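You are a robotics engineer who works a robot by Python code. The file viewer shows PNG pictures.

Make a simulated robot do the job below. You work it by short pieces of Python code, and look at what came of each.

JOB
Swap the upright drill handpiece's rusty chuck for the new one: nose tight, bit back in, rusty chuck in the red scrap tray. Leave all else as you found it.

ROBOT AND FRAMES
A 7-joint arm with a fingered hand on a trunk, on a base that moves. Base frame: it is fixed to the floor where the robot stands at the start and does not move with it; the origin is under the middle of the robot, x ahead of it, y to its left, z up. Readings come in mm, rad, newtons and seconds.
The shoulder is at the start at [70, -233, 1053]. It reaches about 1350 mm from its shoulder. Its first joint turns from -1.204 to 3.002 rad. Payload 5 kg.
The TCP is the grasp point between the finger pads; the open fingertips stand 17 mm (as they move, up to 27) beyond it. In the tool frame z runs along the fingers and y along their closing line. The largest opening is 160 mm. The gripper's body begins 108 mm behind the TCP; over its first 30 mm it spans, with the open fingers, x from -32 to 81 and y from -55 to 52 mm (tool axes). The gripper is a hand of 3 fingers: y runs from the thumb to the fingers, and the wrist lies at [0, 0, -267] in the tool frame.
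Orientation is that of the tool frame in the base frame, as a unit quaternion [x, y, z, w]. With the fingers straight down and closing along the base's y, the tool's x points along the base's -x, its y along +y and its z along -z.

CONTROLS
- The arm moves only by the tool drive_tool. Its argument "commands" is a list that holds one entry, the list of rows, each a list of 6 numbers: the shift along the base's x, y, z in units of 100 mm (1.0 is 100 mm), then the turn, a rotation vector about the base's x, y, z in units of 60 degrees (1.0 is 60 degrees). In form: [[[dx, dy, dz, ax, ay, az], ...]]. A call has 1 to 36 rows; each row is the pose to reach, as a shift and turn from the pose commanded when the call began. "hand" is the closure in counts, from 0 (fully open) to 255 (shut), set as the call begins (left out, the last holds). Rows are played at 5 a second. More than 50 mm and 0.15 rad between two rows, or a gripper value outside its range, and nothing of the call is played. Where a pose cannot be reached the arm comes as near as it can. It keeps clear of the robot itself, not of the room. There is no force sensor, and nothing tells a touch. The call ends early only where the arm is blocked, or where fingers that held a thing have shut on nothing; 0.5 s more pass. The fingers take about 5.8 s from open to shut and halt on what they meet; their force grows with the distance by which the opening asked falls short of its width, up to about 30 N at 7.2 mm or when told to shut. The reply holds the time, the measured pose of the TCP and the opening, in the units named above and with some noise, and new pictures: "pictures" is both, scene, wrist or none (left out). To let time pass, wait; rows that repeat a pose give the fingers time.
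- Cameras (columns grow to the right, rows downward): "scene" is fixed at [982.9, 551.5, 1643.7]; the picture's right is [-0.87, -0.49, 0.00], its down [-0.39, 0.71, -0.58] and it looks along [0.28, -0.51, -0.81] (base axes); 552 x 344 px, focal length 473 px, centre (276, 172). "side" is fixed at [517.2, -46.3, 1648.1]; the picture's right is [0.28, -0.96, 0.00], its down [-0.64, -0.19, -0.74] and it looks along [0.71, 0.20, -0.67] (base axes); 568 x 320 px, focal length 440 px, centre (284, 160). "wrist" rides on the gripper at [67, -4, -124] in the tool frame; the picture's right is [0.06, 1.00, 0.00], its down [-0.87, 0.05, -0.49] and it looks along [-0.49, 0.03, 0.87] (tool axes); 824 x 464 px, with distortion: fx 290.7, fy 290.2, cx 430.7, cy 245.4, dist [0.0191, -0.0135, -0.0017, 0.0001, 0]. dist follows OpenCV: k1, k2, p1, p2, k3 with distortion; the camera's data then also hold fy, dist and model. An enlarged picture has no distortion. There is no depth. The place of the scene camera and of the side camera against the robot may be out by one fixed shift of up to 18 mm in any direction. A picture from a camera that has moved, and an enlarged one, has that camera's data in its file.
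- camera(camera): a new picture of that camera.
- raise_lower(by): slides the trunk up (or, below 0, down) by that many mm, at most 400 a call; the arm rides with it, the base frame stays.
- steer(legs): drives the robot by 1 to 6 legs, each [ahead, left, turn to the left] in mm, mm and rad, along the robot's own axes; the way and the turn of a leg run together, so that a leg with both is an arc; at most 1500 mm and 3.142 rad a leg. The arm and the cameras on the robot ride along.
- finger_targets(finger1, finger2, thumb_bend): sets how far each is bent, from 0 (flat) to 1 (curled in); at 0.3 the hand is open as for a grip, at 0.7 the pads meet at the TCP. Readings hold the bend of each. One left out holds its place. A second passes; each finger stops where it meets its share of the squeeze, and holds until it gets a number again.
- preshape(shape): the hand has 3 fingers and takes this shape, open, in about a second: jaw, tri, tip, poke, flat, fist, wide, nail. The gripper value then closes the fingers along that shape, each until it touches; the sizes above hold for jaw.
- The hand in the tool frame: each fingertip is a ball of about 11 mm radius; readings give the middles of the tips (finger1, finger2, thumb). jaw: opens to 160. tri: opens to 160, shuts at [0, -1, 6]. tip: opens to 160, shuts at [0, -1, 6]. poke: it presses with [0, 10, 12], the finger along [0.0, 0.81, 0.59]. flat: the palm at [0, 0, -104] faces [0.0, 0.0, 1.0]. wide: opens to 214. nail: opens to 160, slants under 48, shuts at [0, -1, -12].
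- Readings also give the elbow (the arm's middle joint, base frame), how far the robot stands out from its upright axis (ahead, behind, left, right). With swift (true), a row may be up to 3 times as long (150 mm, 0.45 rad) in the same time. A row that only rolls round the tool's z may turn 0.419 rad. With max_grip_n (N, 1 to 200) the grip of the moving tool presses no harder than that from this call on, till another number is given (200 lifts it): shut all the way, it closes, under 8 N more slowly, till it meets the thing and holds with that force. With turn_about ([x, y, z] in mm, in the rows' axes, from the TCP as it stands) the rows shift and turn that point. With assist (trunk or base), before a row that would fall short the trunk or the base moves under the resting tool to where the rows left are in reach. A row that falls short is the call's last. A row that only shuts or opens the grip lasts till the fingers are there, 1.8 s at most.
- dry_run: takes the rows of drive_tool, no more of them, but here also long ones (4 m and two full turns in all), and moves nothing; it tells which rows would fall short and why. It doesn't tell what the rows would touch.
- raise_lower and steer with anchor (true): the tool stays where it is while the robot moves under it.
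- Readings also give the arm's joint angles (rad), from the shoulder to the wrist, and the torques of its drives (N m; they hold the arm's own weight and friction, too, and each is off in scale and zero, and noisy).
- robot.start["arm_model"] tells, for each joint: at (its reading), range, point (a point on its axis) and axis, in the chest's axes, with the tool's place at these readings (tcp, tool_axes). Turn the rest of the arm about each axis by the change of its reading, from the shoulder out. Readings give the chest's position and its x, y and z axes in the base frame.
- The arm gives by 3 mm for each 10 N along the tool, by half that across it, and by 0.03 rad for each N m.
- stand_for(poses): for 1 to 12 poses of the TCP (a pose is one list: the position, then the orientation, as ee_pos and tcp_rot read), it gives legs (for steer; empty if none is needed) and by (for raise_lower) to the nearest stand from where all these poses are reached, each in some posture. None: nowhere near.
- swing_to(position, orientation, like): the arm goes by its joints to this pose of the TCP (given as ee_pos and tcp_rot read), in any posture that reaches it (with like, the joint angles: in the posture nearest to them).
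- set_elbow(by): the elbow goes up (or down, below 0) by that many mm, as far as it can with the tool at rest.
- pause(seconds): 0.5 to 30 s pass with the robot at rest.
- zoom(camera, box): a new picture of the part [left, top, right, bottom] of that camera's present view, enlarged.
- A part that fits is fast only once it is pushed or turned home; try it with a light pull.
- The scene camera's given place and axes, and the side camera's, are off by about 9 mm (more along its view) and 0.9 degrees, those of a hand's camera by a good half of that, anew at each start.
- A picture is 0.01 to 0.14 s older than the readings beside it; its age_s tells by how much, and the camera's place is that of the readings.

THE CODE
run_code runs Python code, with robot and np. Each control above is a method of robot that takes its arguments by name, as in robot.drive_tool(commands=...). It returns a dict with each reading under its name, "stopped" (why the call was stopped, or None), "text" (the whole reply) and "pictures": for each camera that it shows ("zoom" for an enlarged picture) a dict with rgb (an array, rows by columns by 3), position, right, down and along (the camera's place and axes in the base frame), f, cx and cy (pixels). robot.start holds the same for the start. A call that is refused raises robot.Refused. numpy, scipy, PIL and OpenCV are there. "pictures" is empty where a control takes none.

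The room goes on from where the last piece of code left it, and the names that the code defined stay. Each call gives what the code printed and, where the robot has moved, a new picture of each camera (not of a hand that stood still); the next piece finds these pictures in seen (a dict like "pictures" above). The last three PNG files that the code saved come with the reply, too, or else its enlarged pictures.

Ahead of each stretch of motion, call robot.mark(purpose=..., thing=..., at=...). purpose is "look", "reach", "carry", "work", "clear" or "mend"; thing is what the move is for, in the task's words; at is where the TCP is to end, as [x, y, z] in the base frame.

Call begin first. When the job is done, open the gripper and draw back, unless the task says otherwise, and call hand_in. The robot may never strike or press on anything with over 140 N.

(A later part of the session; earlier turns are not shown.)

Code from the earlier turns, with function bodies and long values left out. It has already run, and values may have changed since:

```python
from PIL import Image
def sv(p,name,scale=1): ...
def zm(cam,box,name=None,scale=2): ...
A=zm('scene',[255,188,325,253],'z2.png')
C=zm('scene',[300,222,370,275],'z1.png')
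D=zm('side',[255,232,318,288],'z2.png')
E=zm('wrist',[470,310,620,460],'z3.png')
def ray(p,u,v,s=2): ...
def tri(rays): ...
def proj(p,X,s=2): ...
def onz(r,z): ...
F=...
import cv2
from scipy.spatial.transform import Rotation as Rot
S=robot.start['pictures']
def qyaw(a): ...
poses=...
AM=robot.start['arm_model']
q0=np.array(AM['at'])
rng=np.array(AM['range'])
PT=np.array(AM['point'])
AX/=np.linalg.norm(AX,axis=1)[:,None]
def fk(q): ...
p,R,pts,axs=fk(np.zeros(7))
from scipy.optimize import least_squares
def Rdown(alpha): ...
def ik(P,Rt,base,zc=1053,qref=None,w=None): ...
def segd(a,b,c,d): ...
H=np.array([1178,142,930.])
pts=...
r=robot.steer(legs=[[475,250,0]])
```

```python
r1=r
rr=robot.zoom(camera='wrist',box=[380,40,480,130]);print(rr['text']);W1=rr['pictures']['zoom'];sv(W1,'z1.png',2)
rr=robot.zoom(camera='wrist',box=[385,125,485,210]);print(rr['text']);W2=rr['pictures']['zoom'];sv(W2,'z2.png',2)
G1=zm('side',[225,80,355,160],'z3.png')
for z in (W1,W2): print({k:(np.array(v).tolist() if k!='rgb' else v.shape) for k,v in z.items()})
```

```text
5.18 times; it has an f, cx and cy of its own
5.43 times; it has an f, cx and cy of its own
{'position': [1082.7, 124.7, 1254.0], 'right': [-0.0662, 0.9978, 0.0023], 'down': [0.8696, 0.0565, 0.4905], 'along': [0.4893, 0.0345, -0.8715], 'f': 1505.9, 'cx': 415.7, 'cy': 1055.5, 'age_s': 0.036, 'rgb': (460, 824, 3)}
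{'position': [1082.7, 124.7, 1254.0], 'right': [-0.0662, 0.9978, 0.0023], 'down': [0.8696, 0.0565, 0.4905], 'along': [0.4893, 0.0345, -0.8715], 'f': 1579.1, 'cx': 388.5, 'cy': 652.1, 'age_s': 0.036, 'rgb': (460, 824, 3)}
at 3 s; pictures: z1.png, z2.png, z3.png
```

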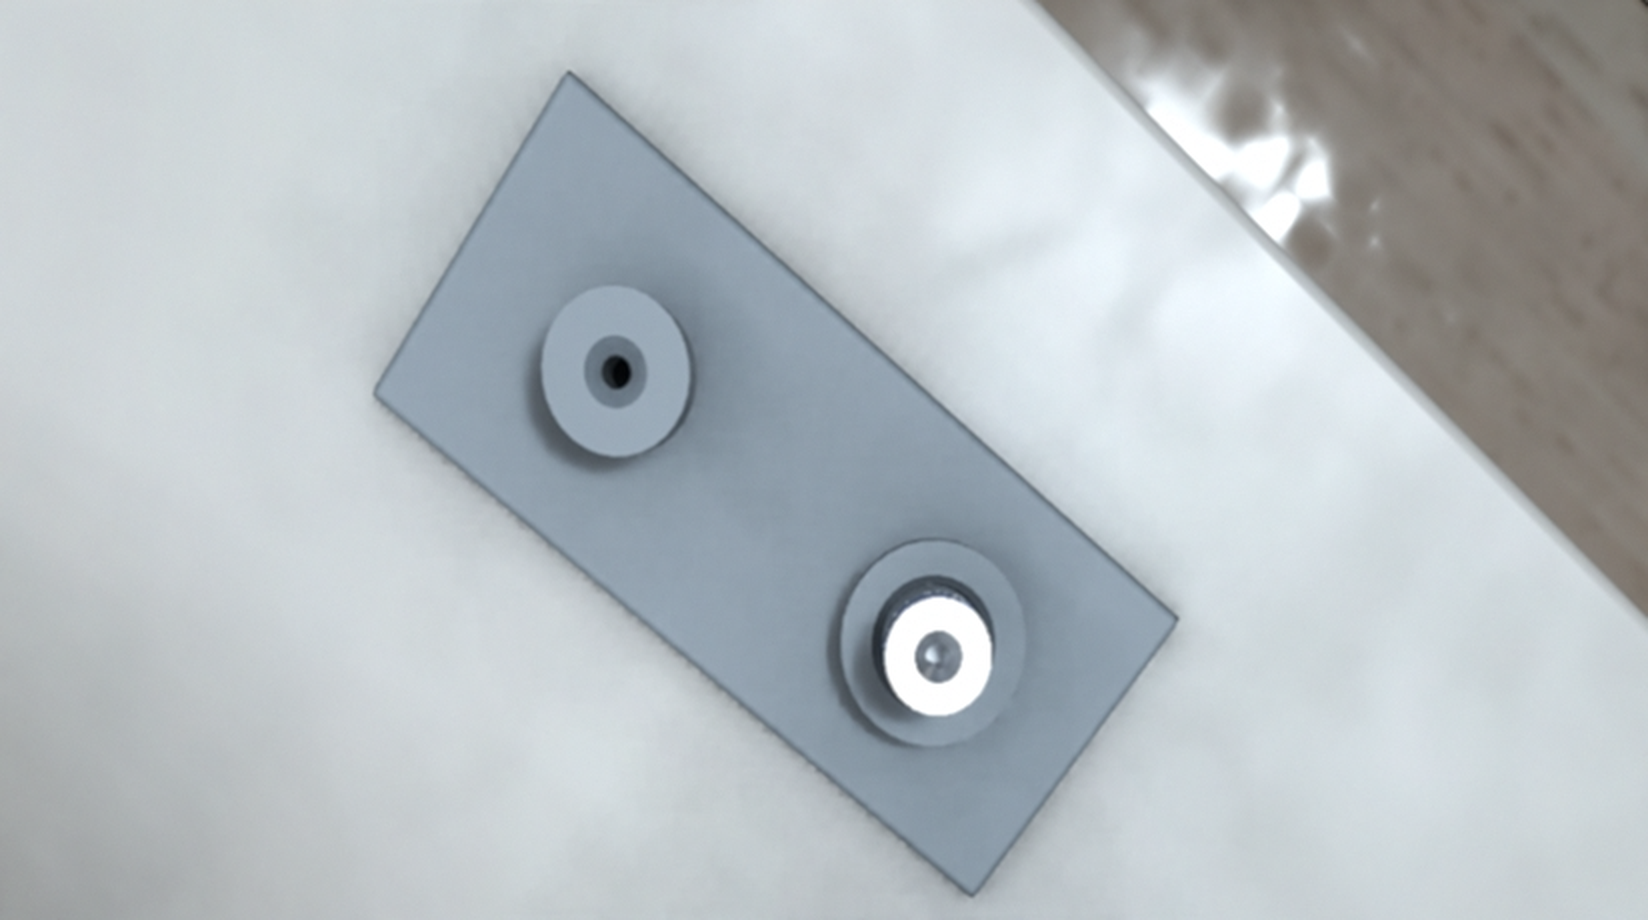

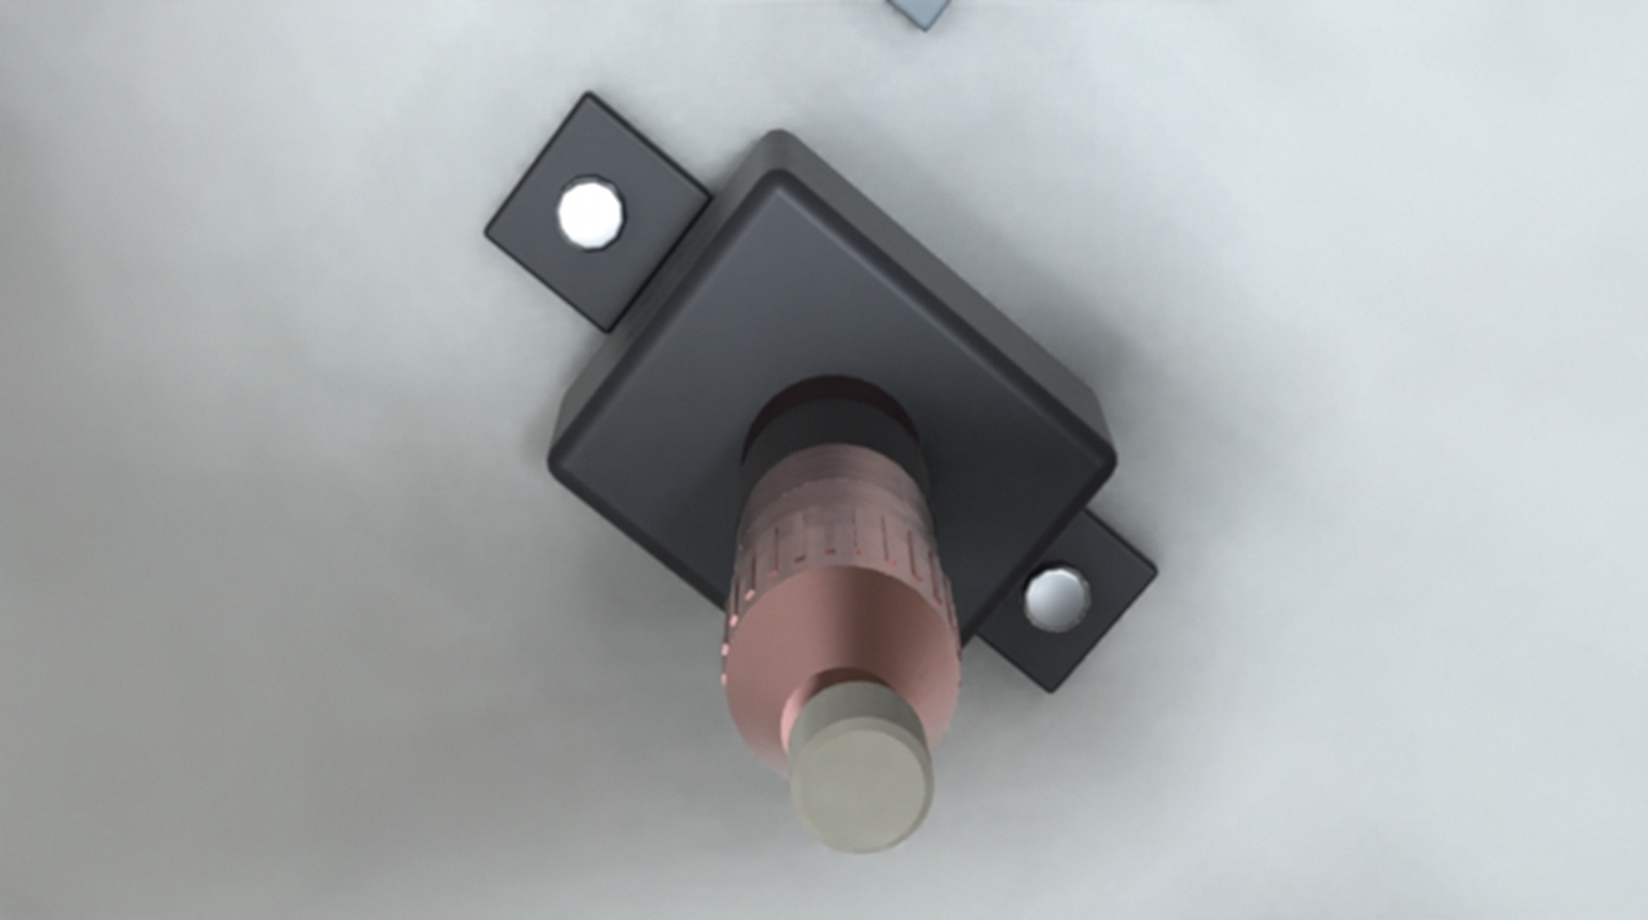

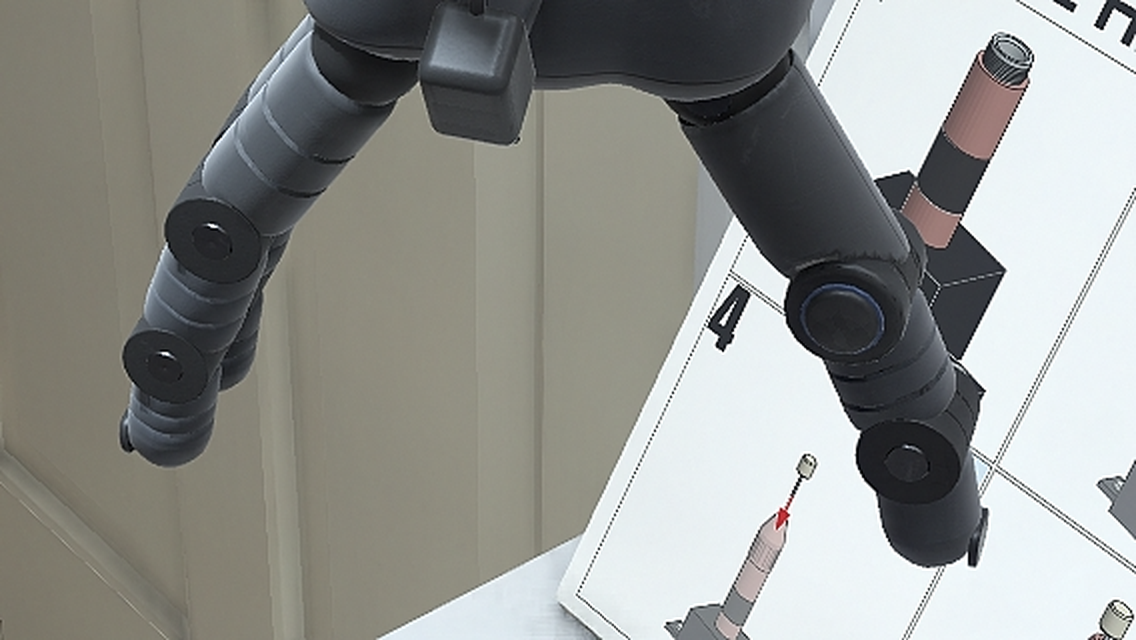

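```python
T1=zm('wrist',[170,185,320,285],'z1.png');T2=zm('wrist',[560,185,710,300],'z2.png');T3=zm('scene',[255,150,330,210],'z3.png')
rc=robot.camera(camera='wrist');print(rc.keys(),rc['text'])
def pose(r): return np.array(r['ee_pos'],float),Rot.from_quat(r['tcp_rot']).as_matrix()
p1,R1=pose(r1);tips=np.array(r1['fingertips'])@R1.T+p1
for z in (T1,T2,T3,G1): print(proj(z,tips))
print(r1['tcp_rot'],R1.T@(W1['position']-p1))
```

```text
dict_keys(['stopped', 'text', 'taken', 'pictures']) taken
[[4193.44  278.35]
 [4005.55  755.52]
 [ 777.24  364.17]]
[[  649.7    241.28]
 [  486.35   656.11]
 [-2320.22   315.89]]
[[ 619.58  300.36]
 [ 390.98  199.84]
 [1135.9  -717.25]]
[[173.12 403.42]
 [214.92 329.33]
 [927.94 488.56]]
[-0.001, 1.0, 0.001, -0.001] [  66.25   -3.02 -124.17]
at 3 s; pictures: z1.png, z2.png, z3.png
```

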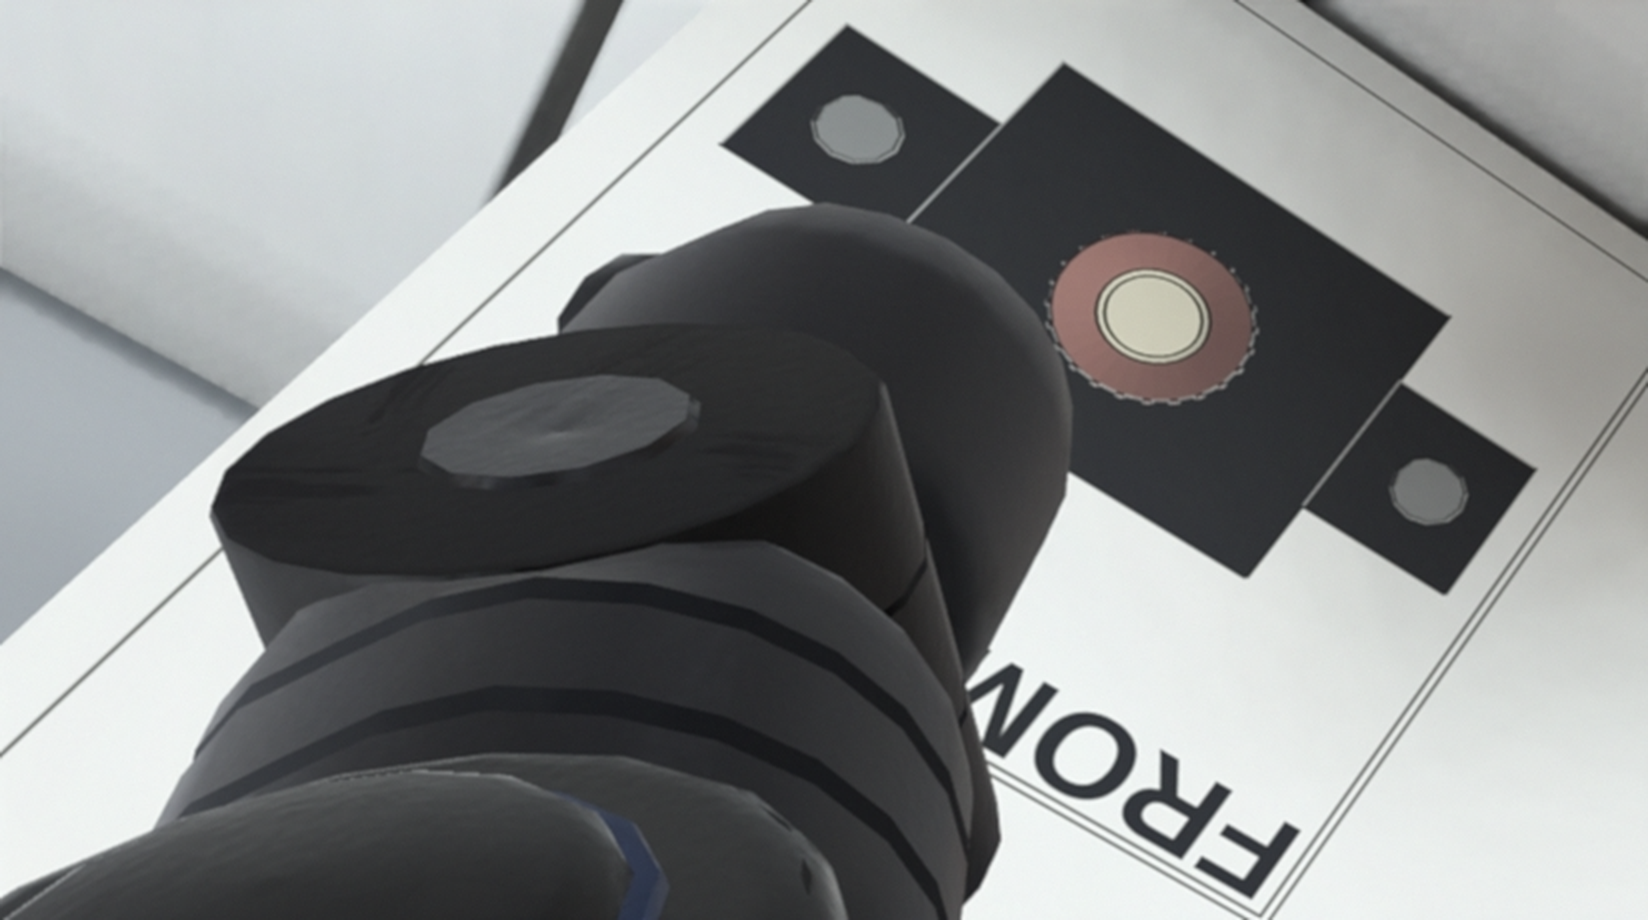

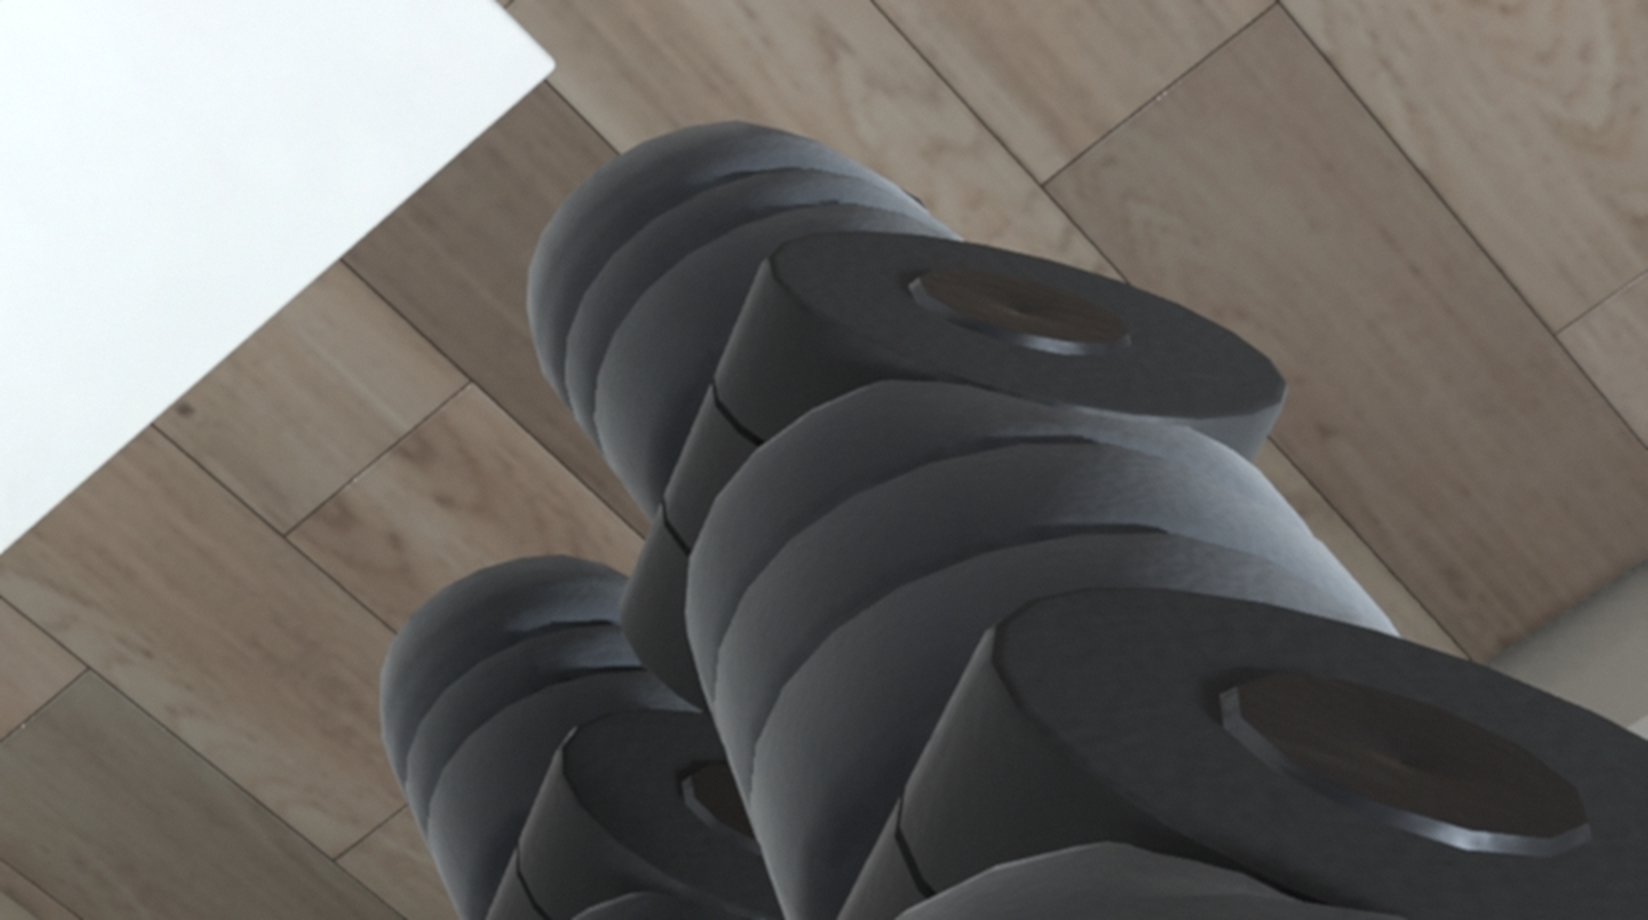

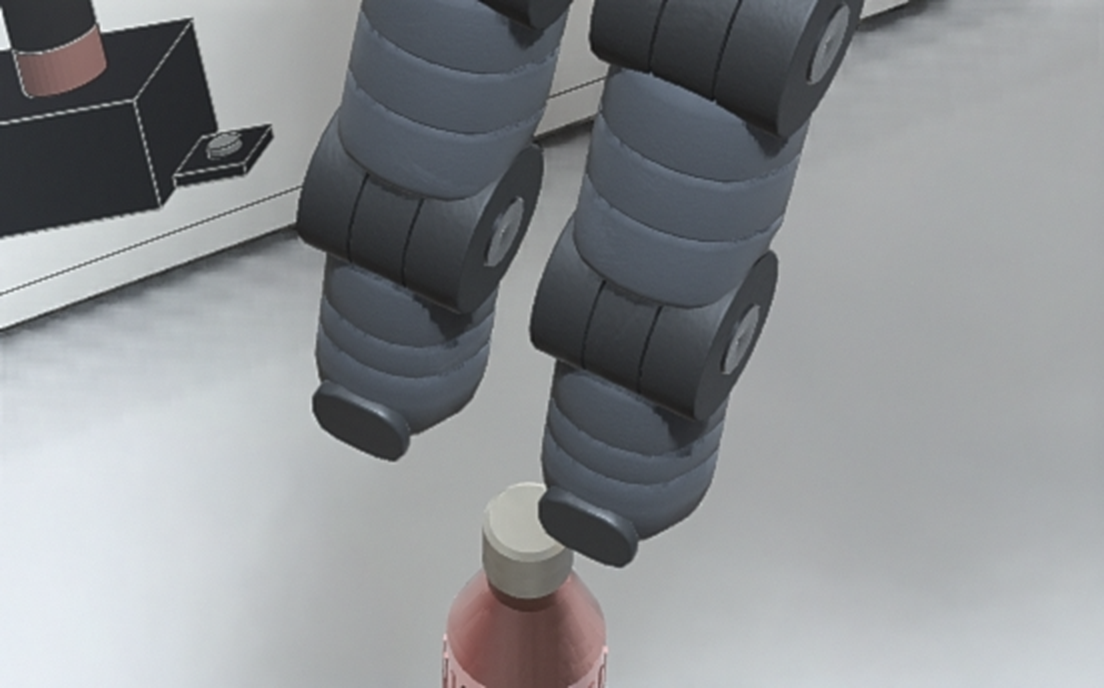

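```python
def camname(p):
    P=np.array(p['position'])
    if np.linalg.norm(P-S['scene']['position'])<0.5: return 'scene'
    if np.linalg.norm(P-S['side']['position'])<0.5: return 'side'
    return 'wrist'
def nomR(p):
    M=np.array([p['right'],p['down'],p['along']]).T
    U,_,V=np.linalg.svd(M);return U@V
CAL={c:np.zeros(6) for c in ('scene','side','wrist')};PN={}
def key(p): return tuple(np.round(p['position'],1))
def cam(p,cal=None,pn=None):
    cal=CAL if cal is None else cal; pn=PN if pn is None else pn
    if '_R' not in p: p['_R']=nomR(p);p['_c']=camname(p);p['_k']=key(p)
    c=cal[p['_c']];R=p['_R']
    o=np.array(p['position'])+R@c[:3];R2=R@Rot.from_rotvec(c[3:]/1000).as_matrix()
    if p['_k'] in pn:
        n=pn[p['_k']];o=o+n[:3];R2=Rot.from_rotvec(n[3:]/1000).as_matrix()@R2
    return o,R2
def ray(p,u,v,s=2):
    o,R=cam(p);d=R@np.array([(u/s-p['cx'])/p['f'],(v/s-p['cy'])/p['f'],1]);return o,d/np.linalg.norm(d)
def proj(p,X,s=2):
    o,R=cam(p);d=(np.array(X,float)-o)@R
    return np.stack([p['cx']+p['f']*d[...,0]/d[...,2],p['cy']+p['f']*d[...,1]/d[...,2]],-1)*s
F['bittop']+=[(W2,862,791)];F['chucktop']+=[(W1,938,656)];F['standtop']+=[(W1,616,371)];F['bolt']+=[(W2,591,215)]
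F['plateA']+=[(W1,374,394)];F['plateB']+=[(W1,569,70)];F['plateC']+=[(W1,1179,619)]
F['plateD']=[(C,213,377),(W1,972,897)]
F['bolt2']=[(A,337,587),(W2,1058,601)]
F['cuptop']=[(W1,933,642),(C,431,398),(D,472,229)]
F['tabA']=[(W2,588,91),(C,282,122),(D,701,143),(E,674,301)]
F['tabB']=[(W2,484,233),(C,214,4),(D,787,88),(E,628,333)]
KNOWN=[(T3,630,455,tips[0],1.2),(T3,403,350,tips[1],1.2),(G1,171,424,tips[0],1.2),(G1,928,517,tips[2],1.2),
 (T1,804,429,tips[2],1.2),(T2,736,297,tips[0],1.2),(T2,563,715,tips[1],1.2)]
LEVEL=[('plateA','plateB'),('plateA','plateC'),('plateA','plateD'),('bolt','bolt2'),('tabA','tabB')]
X={}
def BA(verbose=True):
    global CAL,PN,X
    names=list(F);cs=['scene','side','wrist']
    for v in F.values():
        for a in v: cam(a[0])
    for a in KNOWN: cam(a[0])
    keys=sorted({a[0]['_k'] for v in F.values() for a in v if a[0]['_c']=='wrist'})
    x0=np.r_[np.concatenate([CAL[c] for c in cs]),np.concatenate([PN.get(k,np.zeros(6)) for k in keys]),np.concatenate([X[n] if n in X else tri([ray(*a) for a in F[n]])[0] for n in names])]
    def un(x):
        cal={c:x[6*i:6*i+6] for i,c in enumerate(cs)};pn={k:x[18+6*i:24+6*i] for i,k in enumerate(keys)}
        return cal,pn,dict(zip(names,x[18+6*len(keys):].reshape(-1,3)))
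    def f(x):
        cal,pn,P=un(x);res=[];cc={}
        def e(p,u,v,Q):
            if p['_k'] not in cc: cc[p['_k']]=cam(p,cal,pn)
            o,R=cc[p['_k']];d=(Q-o)@R
            return d[:2]-d[2]*np.array([(u/2-p['cx'])/p['f'],(v/2-p['cy'])/p['f']])
        for n in names:
            sg=0.5 if n.startswith(('plate','tab','bolt')) else 0.25
            for a in F[n]: res.append(e(*a,P[n])/sg)
        for p,u,v,Q,sg in KNOWN: res.append(e(p,u,v,Q)/sg)
        for a,b in LEVEL: res.append([(P[a][2]-P[b][2])/0.2])
        for c in cs: res.append(cal[c]/(np.array([3,3,4,6,6,6]) if c=='wrist' else np.array([10,10,12,11,11,11])))
        for k in keys: res.append(pn[k]/(np.array([2,2,.7,2,2,4]) if k[0]<700 else np.array([.7,.7,.7,2,2,2])))
        return np.concatenate(res)
    s=least_squares(f,x0)
    CAL,PN,X=un(s.x);sd=np.sqrt(np.diag(np.linalg.inv(s.jac.T@s.jac)));c_,_,xs=un(sd)
    if verbose:
        print('cost',2*s.cost,len(s.fun)-len(x0),'max',np.abs(s.fun).max())
        for c in cs: print(c,CAL[c],c_[c])
        for k in keys: print(k,PN[k])
        for n in names: print(n,X[n],xs[n],tri([ray(*a) for a in F[n]])[1])
BA()
```

```text
cost 25.329583455943176 69 max 1.6652513003963076
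scene [  0.27 -16.49   3.34   1.68  -2.74  -5.78] [3.04 2.88 3.51 4.12 4.36 4.03]
side [ 1.62 -4.67  4.48  2.06 -1.22 -3.82] [4.01 3.98 3.23 4.52 4.5  3.52]
wrist [-1.28 -3.3   2.69  2.05 -9.99  0.62] [1.13 1.04 1.16 3.13 3.61 3.39]
(np.float64(616.6), np.float64(-129.4), np.float64(1255.2)) [ 0.36 -0.89 -0.07 -0.7   0.12  2.23]
(np.float64(1082.7), np.float64(124.7), np.float64(1254.0)) [-0.16  0.03 -0.09 -0.25  0.05 -1.16]
bittop [1186.81  136.07  957.89] [0.97 0.75 1.35] [0.07 0.08 0.03 0.12]
chucktop [1105.2   135.5   840.46] [1.22 1.05 1.67] [0.12 0.22 0.21 0.19]
standtop [1077.11   94.13  826.09] [1.28 1.11 1.73] [0.11 0.12 0.17 0.06]
bolt [1162.62   99.95  806.56] [1.45 1.18 1.96] [0.06 0.21 0.41 0.33]
plateA [1081.08   61.24  802.6 ] [1.41 1.22 1.85] [0.38 0.26 0.5  0.27]
plateB [1045.33   85.75  802.63] [1.36 1.22 1.85] [0.17 0.13 0.18 0.26]
plateC [1101.2   167.97  802.6 ] [1.37 1.21 1.85] [0.31 0.33 0.26 0.16]
plateD [1137.21  143.25  802.62] [1.43 1.21 1.86] [0.07 0.07]
bolt2 [1211.6   168.48  806.57] [1.54 1.23 1.96] [0.06 0.06]
cuptop [1105.21  135.5   814.86] [1.31 1.13 1.83] [0.24 0.28 0.24]
tabA [1147.6    98.96  802.97] [1.43 1.18 1.94] [0.32 0.06 0.23 0.11]
tabB [1166.47   85.42  802.96] [1.49 1.19 1.94] [0.17 0.06 0.28 0.17]
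at 3 s; pictures: none, as the robot has not moved
```

```python
from PIL import ImageDraw
def rect(p,c,z0,z1,hw=22,k=10,grid=True):
    o,R=cam(p);d=np.array([c[0]-o[0],c[1]-o[1],0]);d/=np.linalg.norm(d);t=np.array([d[1],-d[0],0])
    ss=(np.arange(2*hw*k)+.5)/k-hw;zz=z1-(np.arange(int((z1-z0)*k))+.5)/k
    Q=np.array([c[0],c[1],0])+ss[None,:,None]*t+zz[:,None,None]*np.array([0,0,1.])
    uv=(proj(p,Q,1)-.5).astype(np.float32)
    im=Image.fromarray(cv2.remap(np.asarray(p['rgb']).astype(np.uint8),uv[...,0],uv[...,1],cv2.INTER_CUBIC))
    dr=ImageDraw.Draw(im)
    if grid:
        for z in range(int(np.ceil(z0/5)*5),int(z1)+1,5):
            y=(z1-z)*k;dr.line([0,y,25,y],fill=(0,160,0));dr.text((0,y),str(z),fill=(255,0,255))
            for s_ in range(-hw//5*5,hw+1,5):
                x=(s_+hw)*k;dr.ellipse([x-1,y-1,x+1,y+1],fill=(0,255,0) if s_ else (255,0,0))
    return im
def hcat(ims,name):
    W=sum(i.width for i in ims);Hh=max(i.height for i in ims);o=Image.new('RGB',(W,Hh));x=0
    for i in ims:o.paste(i,(x,0));x+=i.width
    o.save(name)
def zat(camn,P,name=None,h=None,ref=None):
    if camn=='wrist':
        ref=robot.camera(camera='wrist')['pictures']['wrist'];h=h or 39
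    else: ref=S[camn];h=h or (29 if camn=='scene' else 27)
    u,v=proj(ref,P,1);Hh,W=ref['rgb'].shape[:2]
    u=int(np.clip(round(u),h,W-h));v=int(np.clip(round(v),h,Hh-h))
    return zm(camn,[u-h,v-h,u+h,v+h],name)
HP=X['bittop'][:2].copy()
B2=zat('side',[*HP,925],'z1.png');A2=zat('scene',[*HP,915])
hcat([rect(B2,HP,880,970),rect(A,HP,880,970),rect(E,HP,880,970)],'z2.png')
hcat([rect(D,X['chucktop'],785,855),rect(C,X['chucktop'],785,855),rect(D,X['standtop'],785,855)],'z3.png')
```

```text
at 3 s; pictures: z1.png, z2.png, z3.png
```

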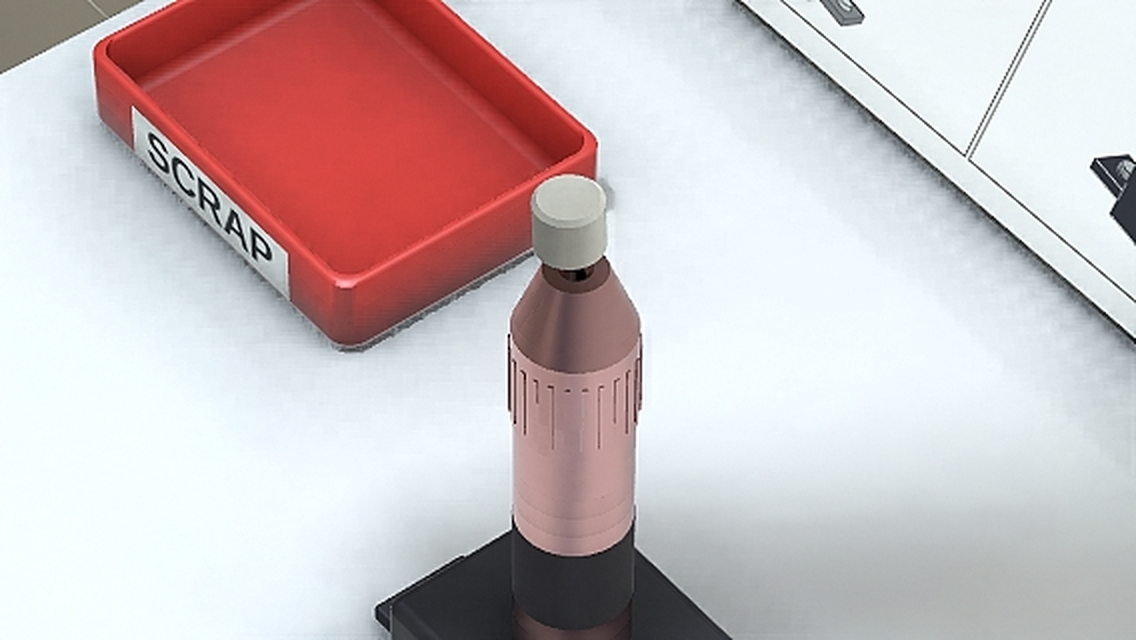

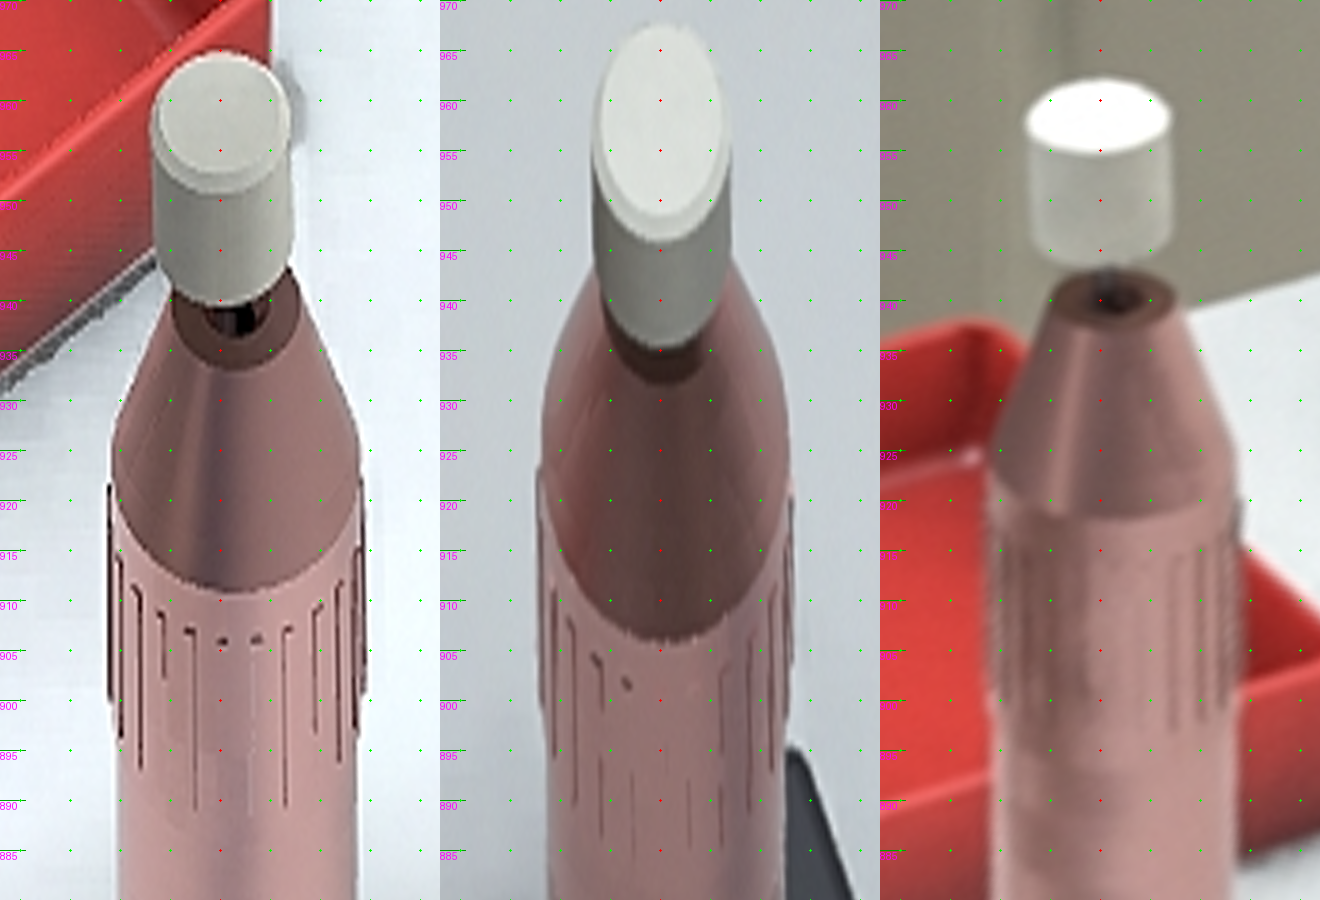

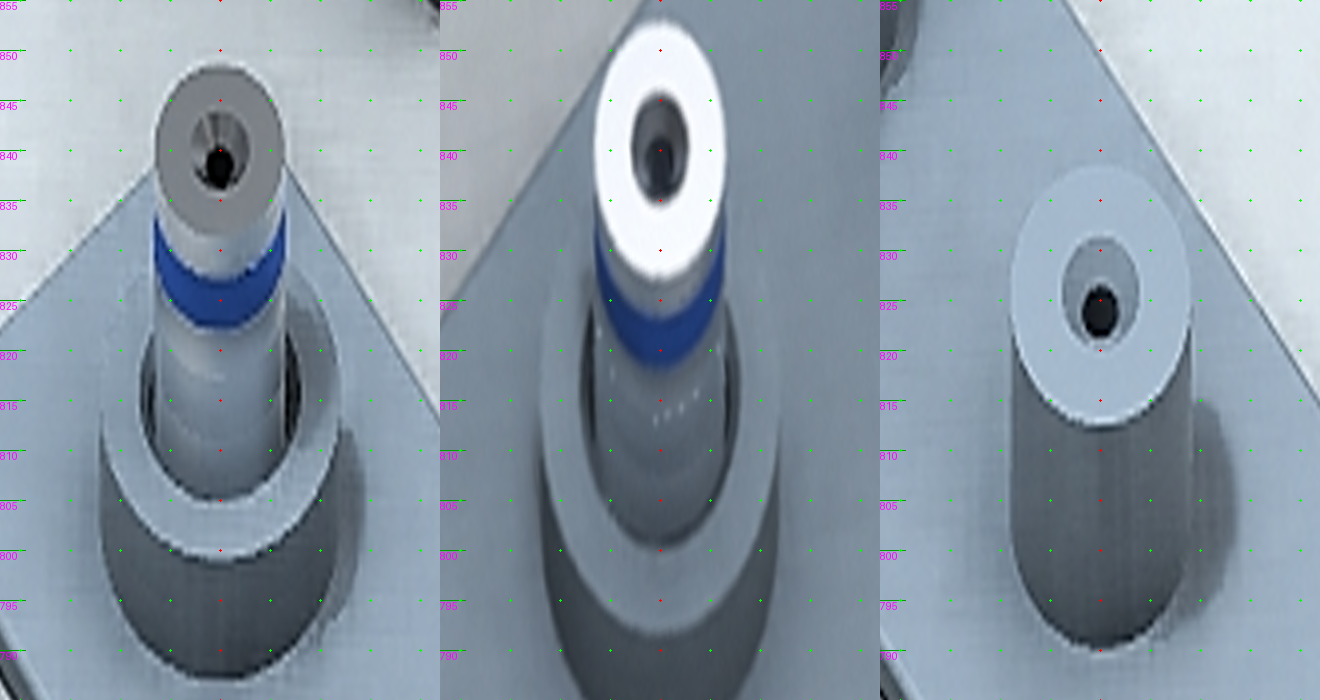

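```python
HP=np.array([1187.0,134.4])
CP=np.array([1149.2,128.6,1129.8]);CR=Rdown(180.15)
LOG=[]
def rows_for(poses):
    return [[float(x) for x in np.r_[(np.array(P)-CP)/100,Rot.from_matrix(R@CR.T).as_rotvec()/(np.pi/3)]] for P,R in poses]
def alpha(R): return np.degrees(np.arctan2(R[1,0],R[0,0]))%360
def show(r):
    p,R=pose(r)
    print('t',r['time_s'],'stop',r['stopped'],'pos',p,'err',p-CP,'rot err',Rot.from_matrix(R@CR.T).as_rotvec()*1000,'a',round(alpha(R),1),'w',r['grip_width'])
    print('  tips',np.array(r['fingertips']).tolist(),'q',np.array(r['joint angles']),'tq',np.array(r['joint torques']),'elb',r['elbow'],'chest',r['chest position'][2])
def play(poses,**kw):
    global CP,CR,last
    r=robot.drive_tool(commands=[rows_for(poses)],**kw)
    CP=np.array(poses[-1][0],float);CR=poses[-1][1];last=r;LOG.append((CP.copy(),CR.copy(),r));show(r)
    if r['stopped']: print(r['text'])
    return r
def line(P,R=None,n=10,P0=None,R0=None,ease=True):
    P0=CP if P0 is None else np.array(P0,float);R0=CR if R0 is None else R0;R=R0 if R is None else R
    rv=Rot.from_matrix(R@R0.T).as_rotvec();out=[]
    for i in range(1,n+1):
        s=i/n
        if ease: s=s*s*(3-2*s)
        out.append((P0+(np.array(P)-P0)*s,Rot.from_rotvec(rv*s).as_matrix()@R0))
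    return out
ps=line([1186.8,131.8,985],Rdown(180),20)
d=robot.dry_run(commands=[rows_for(ps)]);print(d['text'])
```

```text
every row is in reach
fingertips at the last pose, as now bent (base frame): [[1171.0, 223.0, 979.0], [1201.0, 223.0, 979.0], [1186.0, 41.0, 981.0]]
at 3 s; pictures: scene, wrist, side
```

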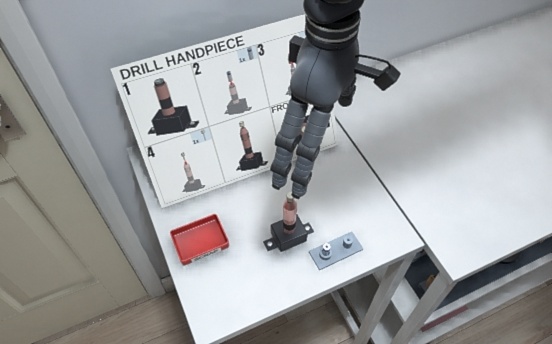

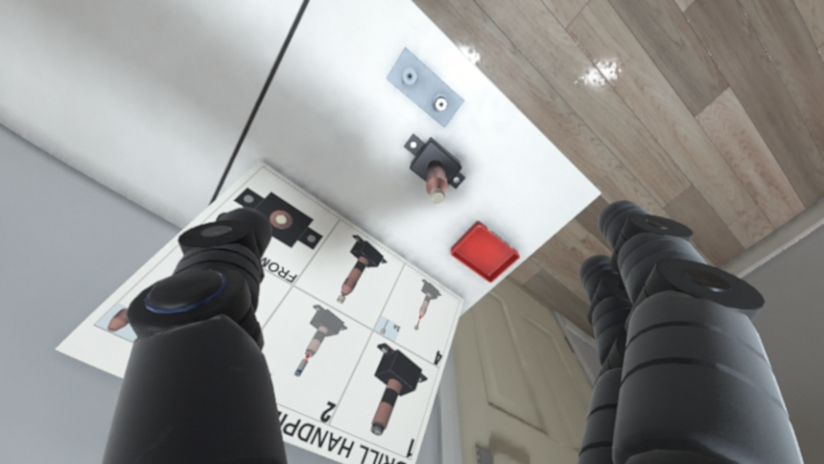

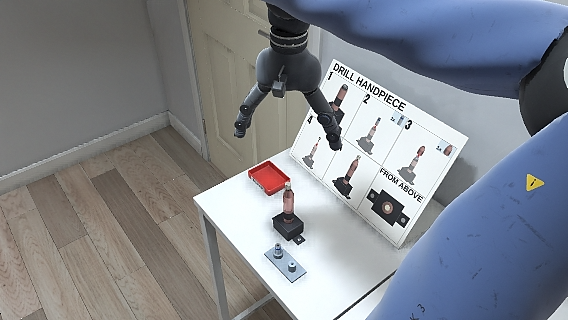

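```python
robot.mark(purpose='reach',thing='bit',at=[1186.8,131.8,953])
r2=play(line([1186.8,131.8,986],Rdown(180),20),hand=205)
W3=zat('wrist',[*HP,945],'z1.png',h=55);W4=zat('wrist',[1091,115,820],'z2.png',h=75);G2=zat('side',[*HP,965],'z3.png')
print(proj(W3,X['bittop']),proj(W4,X['standtop']),proj(W4,X['chucktop']),W3['position'])
```

```text
t 8.4 stop None pos [1186.1  131.4  987. ] err [-0.7 -0.4  1. ] rot err [2. 2. 2.] a 180.1 w 32.1
  tips [[15.7, 24.6, 5.9], [-14.9, 25.5, 6.2], [-0.1, -28.0, 5.5]] q [ 2.43  0.44 -2.19  1.85 -1.17  0.68  1.3 ] tq [48.55 -5.76 14.27 -9.08 -0.08 -0.19 -0.67] elb [895.3, -191.1, 1433.4] chest 1053.6
[847.44 529.68] [658.17  96.6 ] [975.13 379.48] [1120.2  130.2 1111.6]
at 8 s; pictures: scene, wrist, side, z1.png, z2.png, z3.png
```

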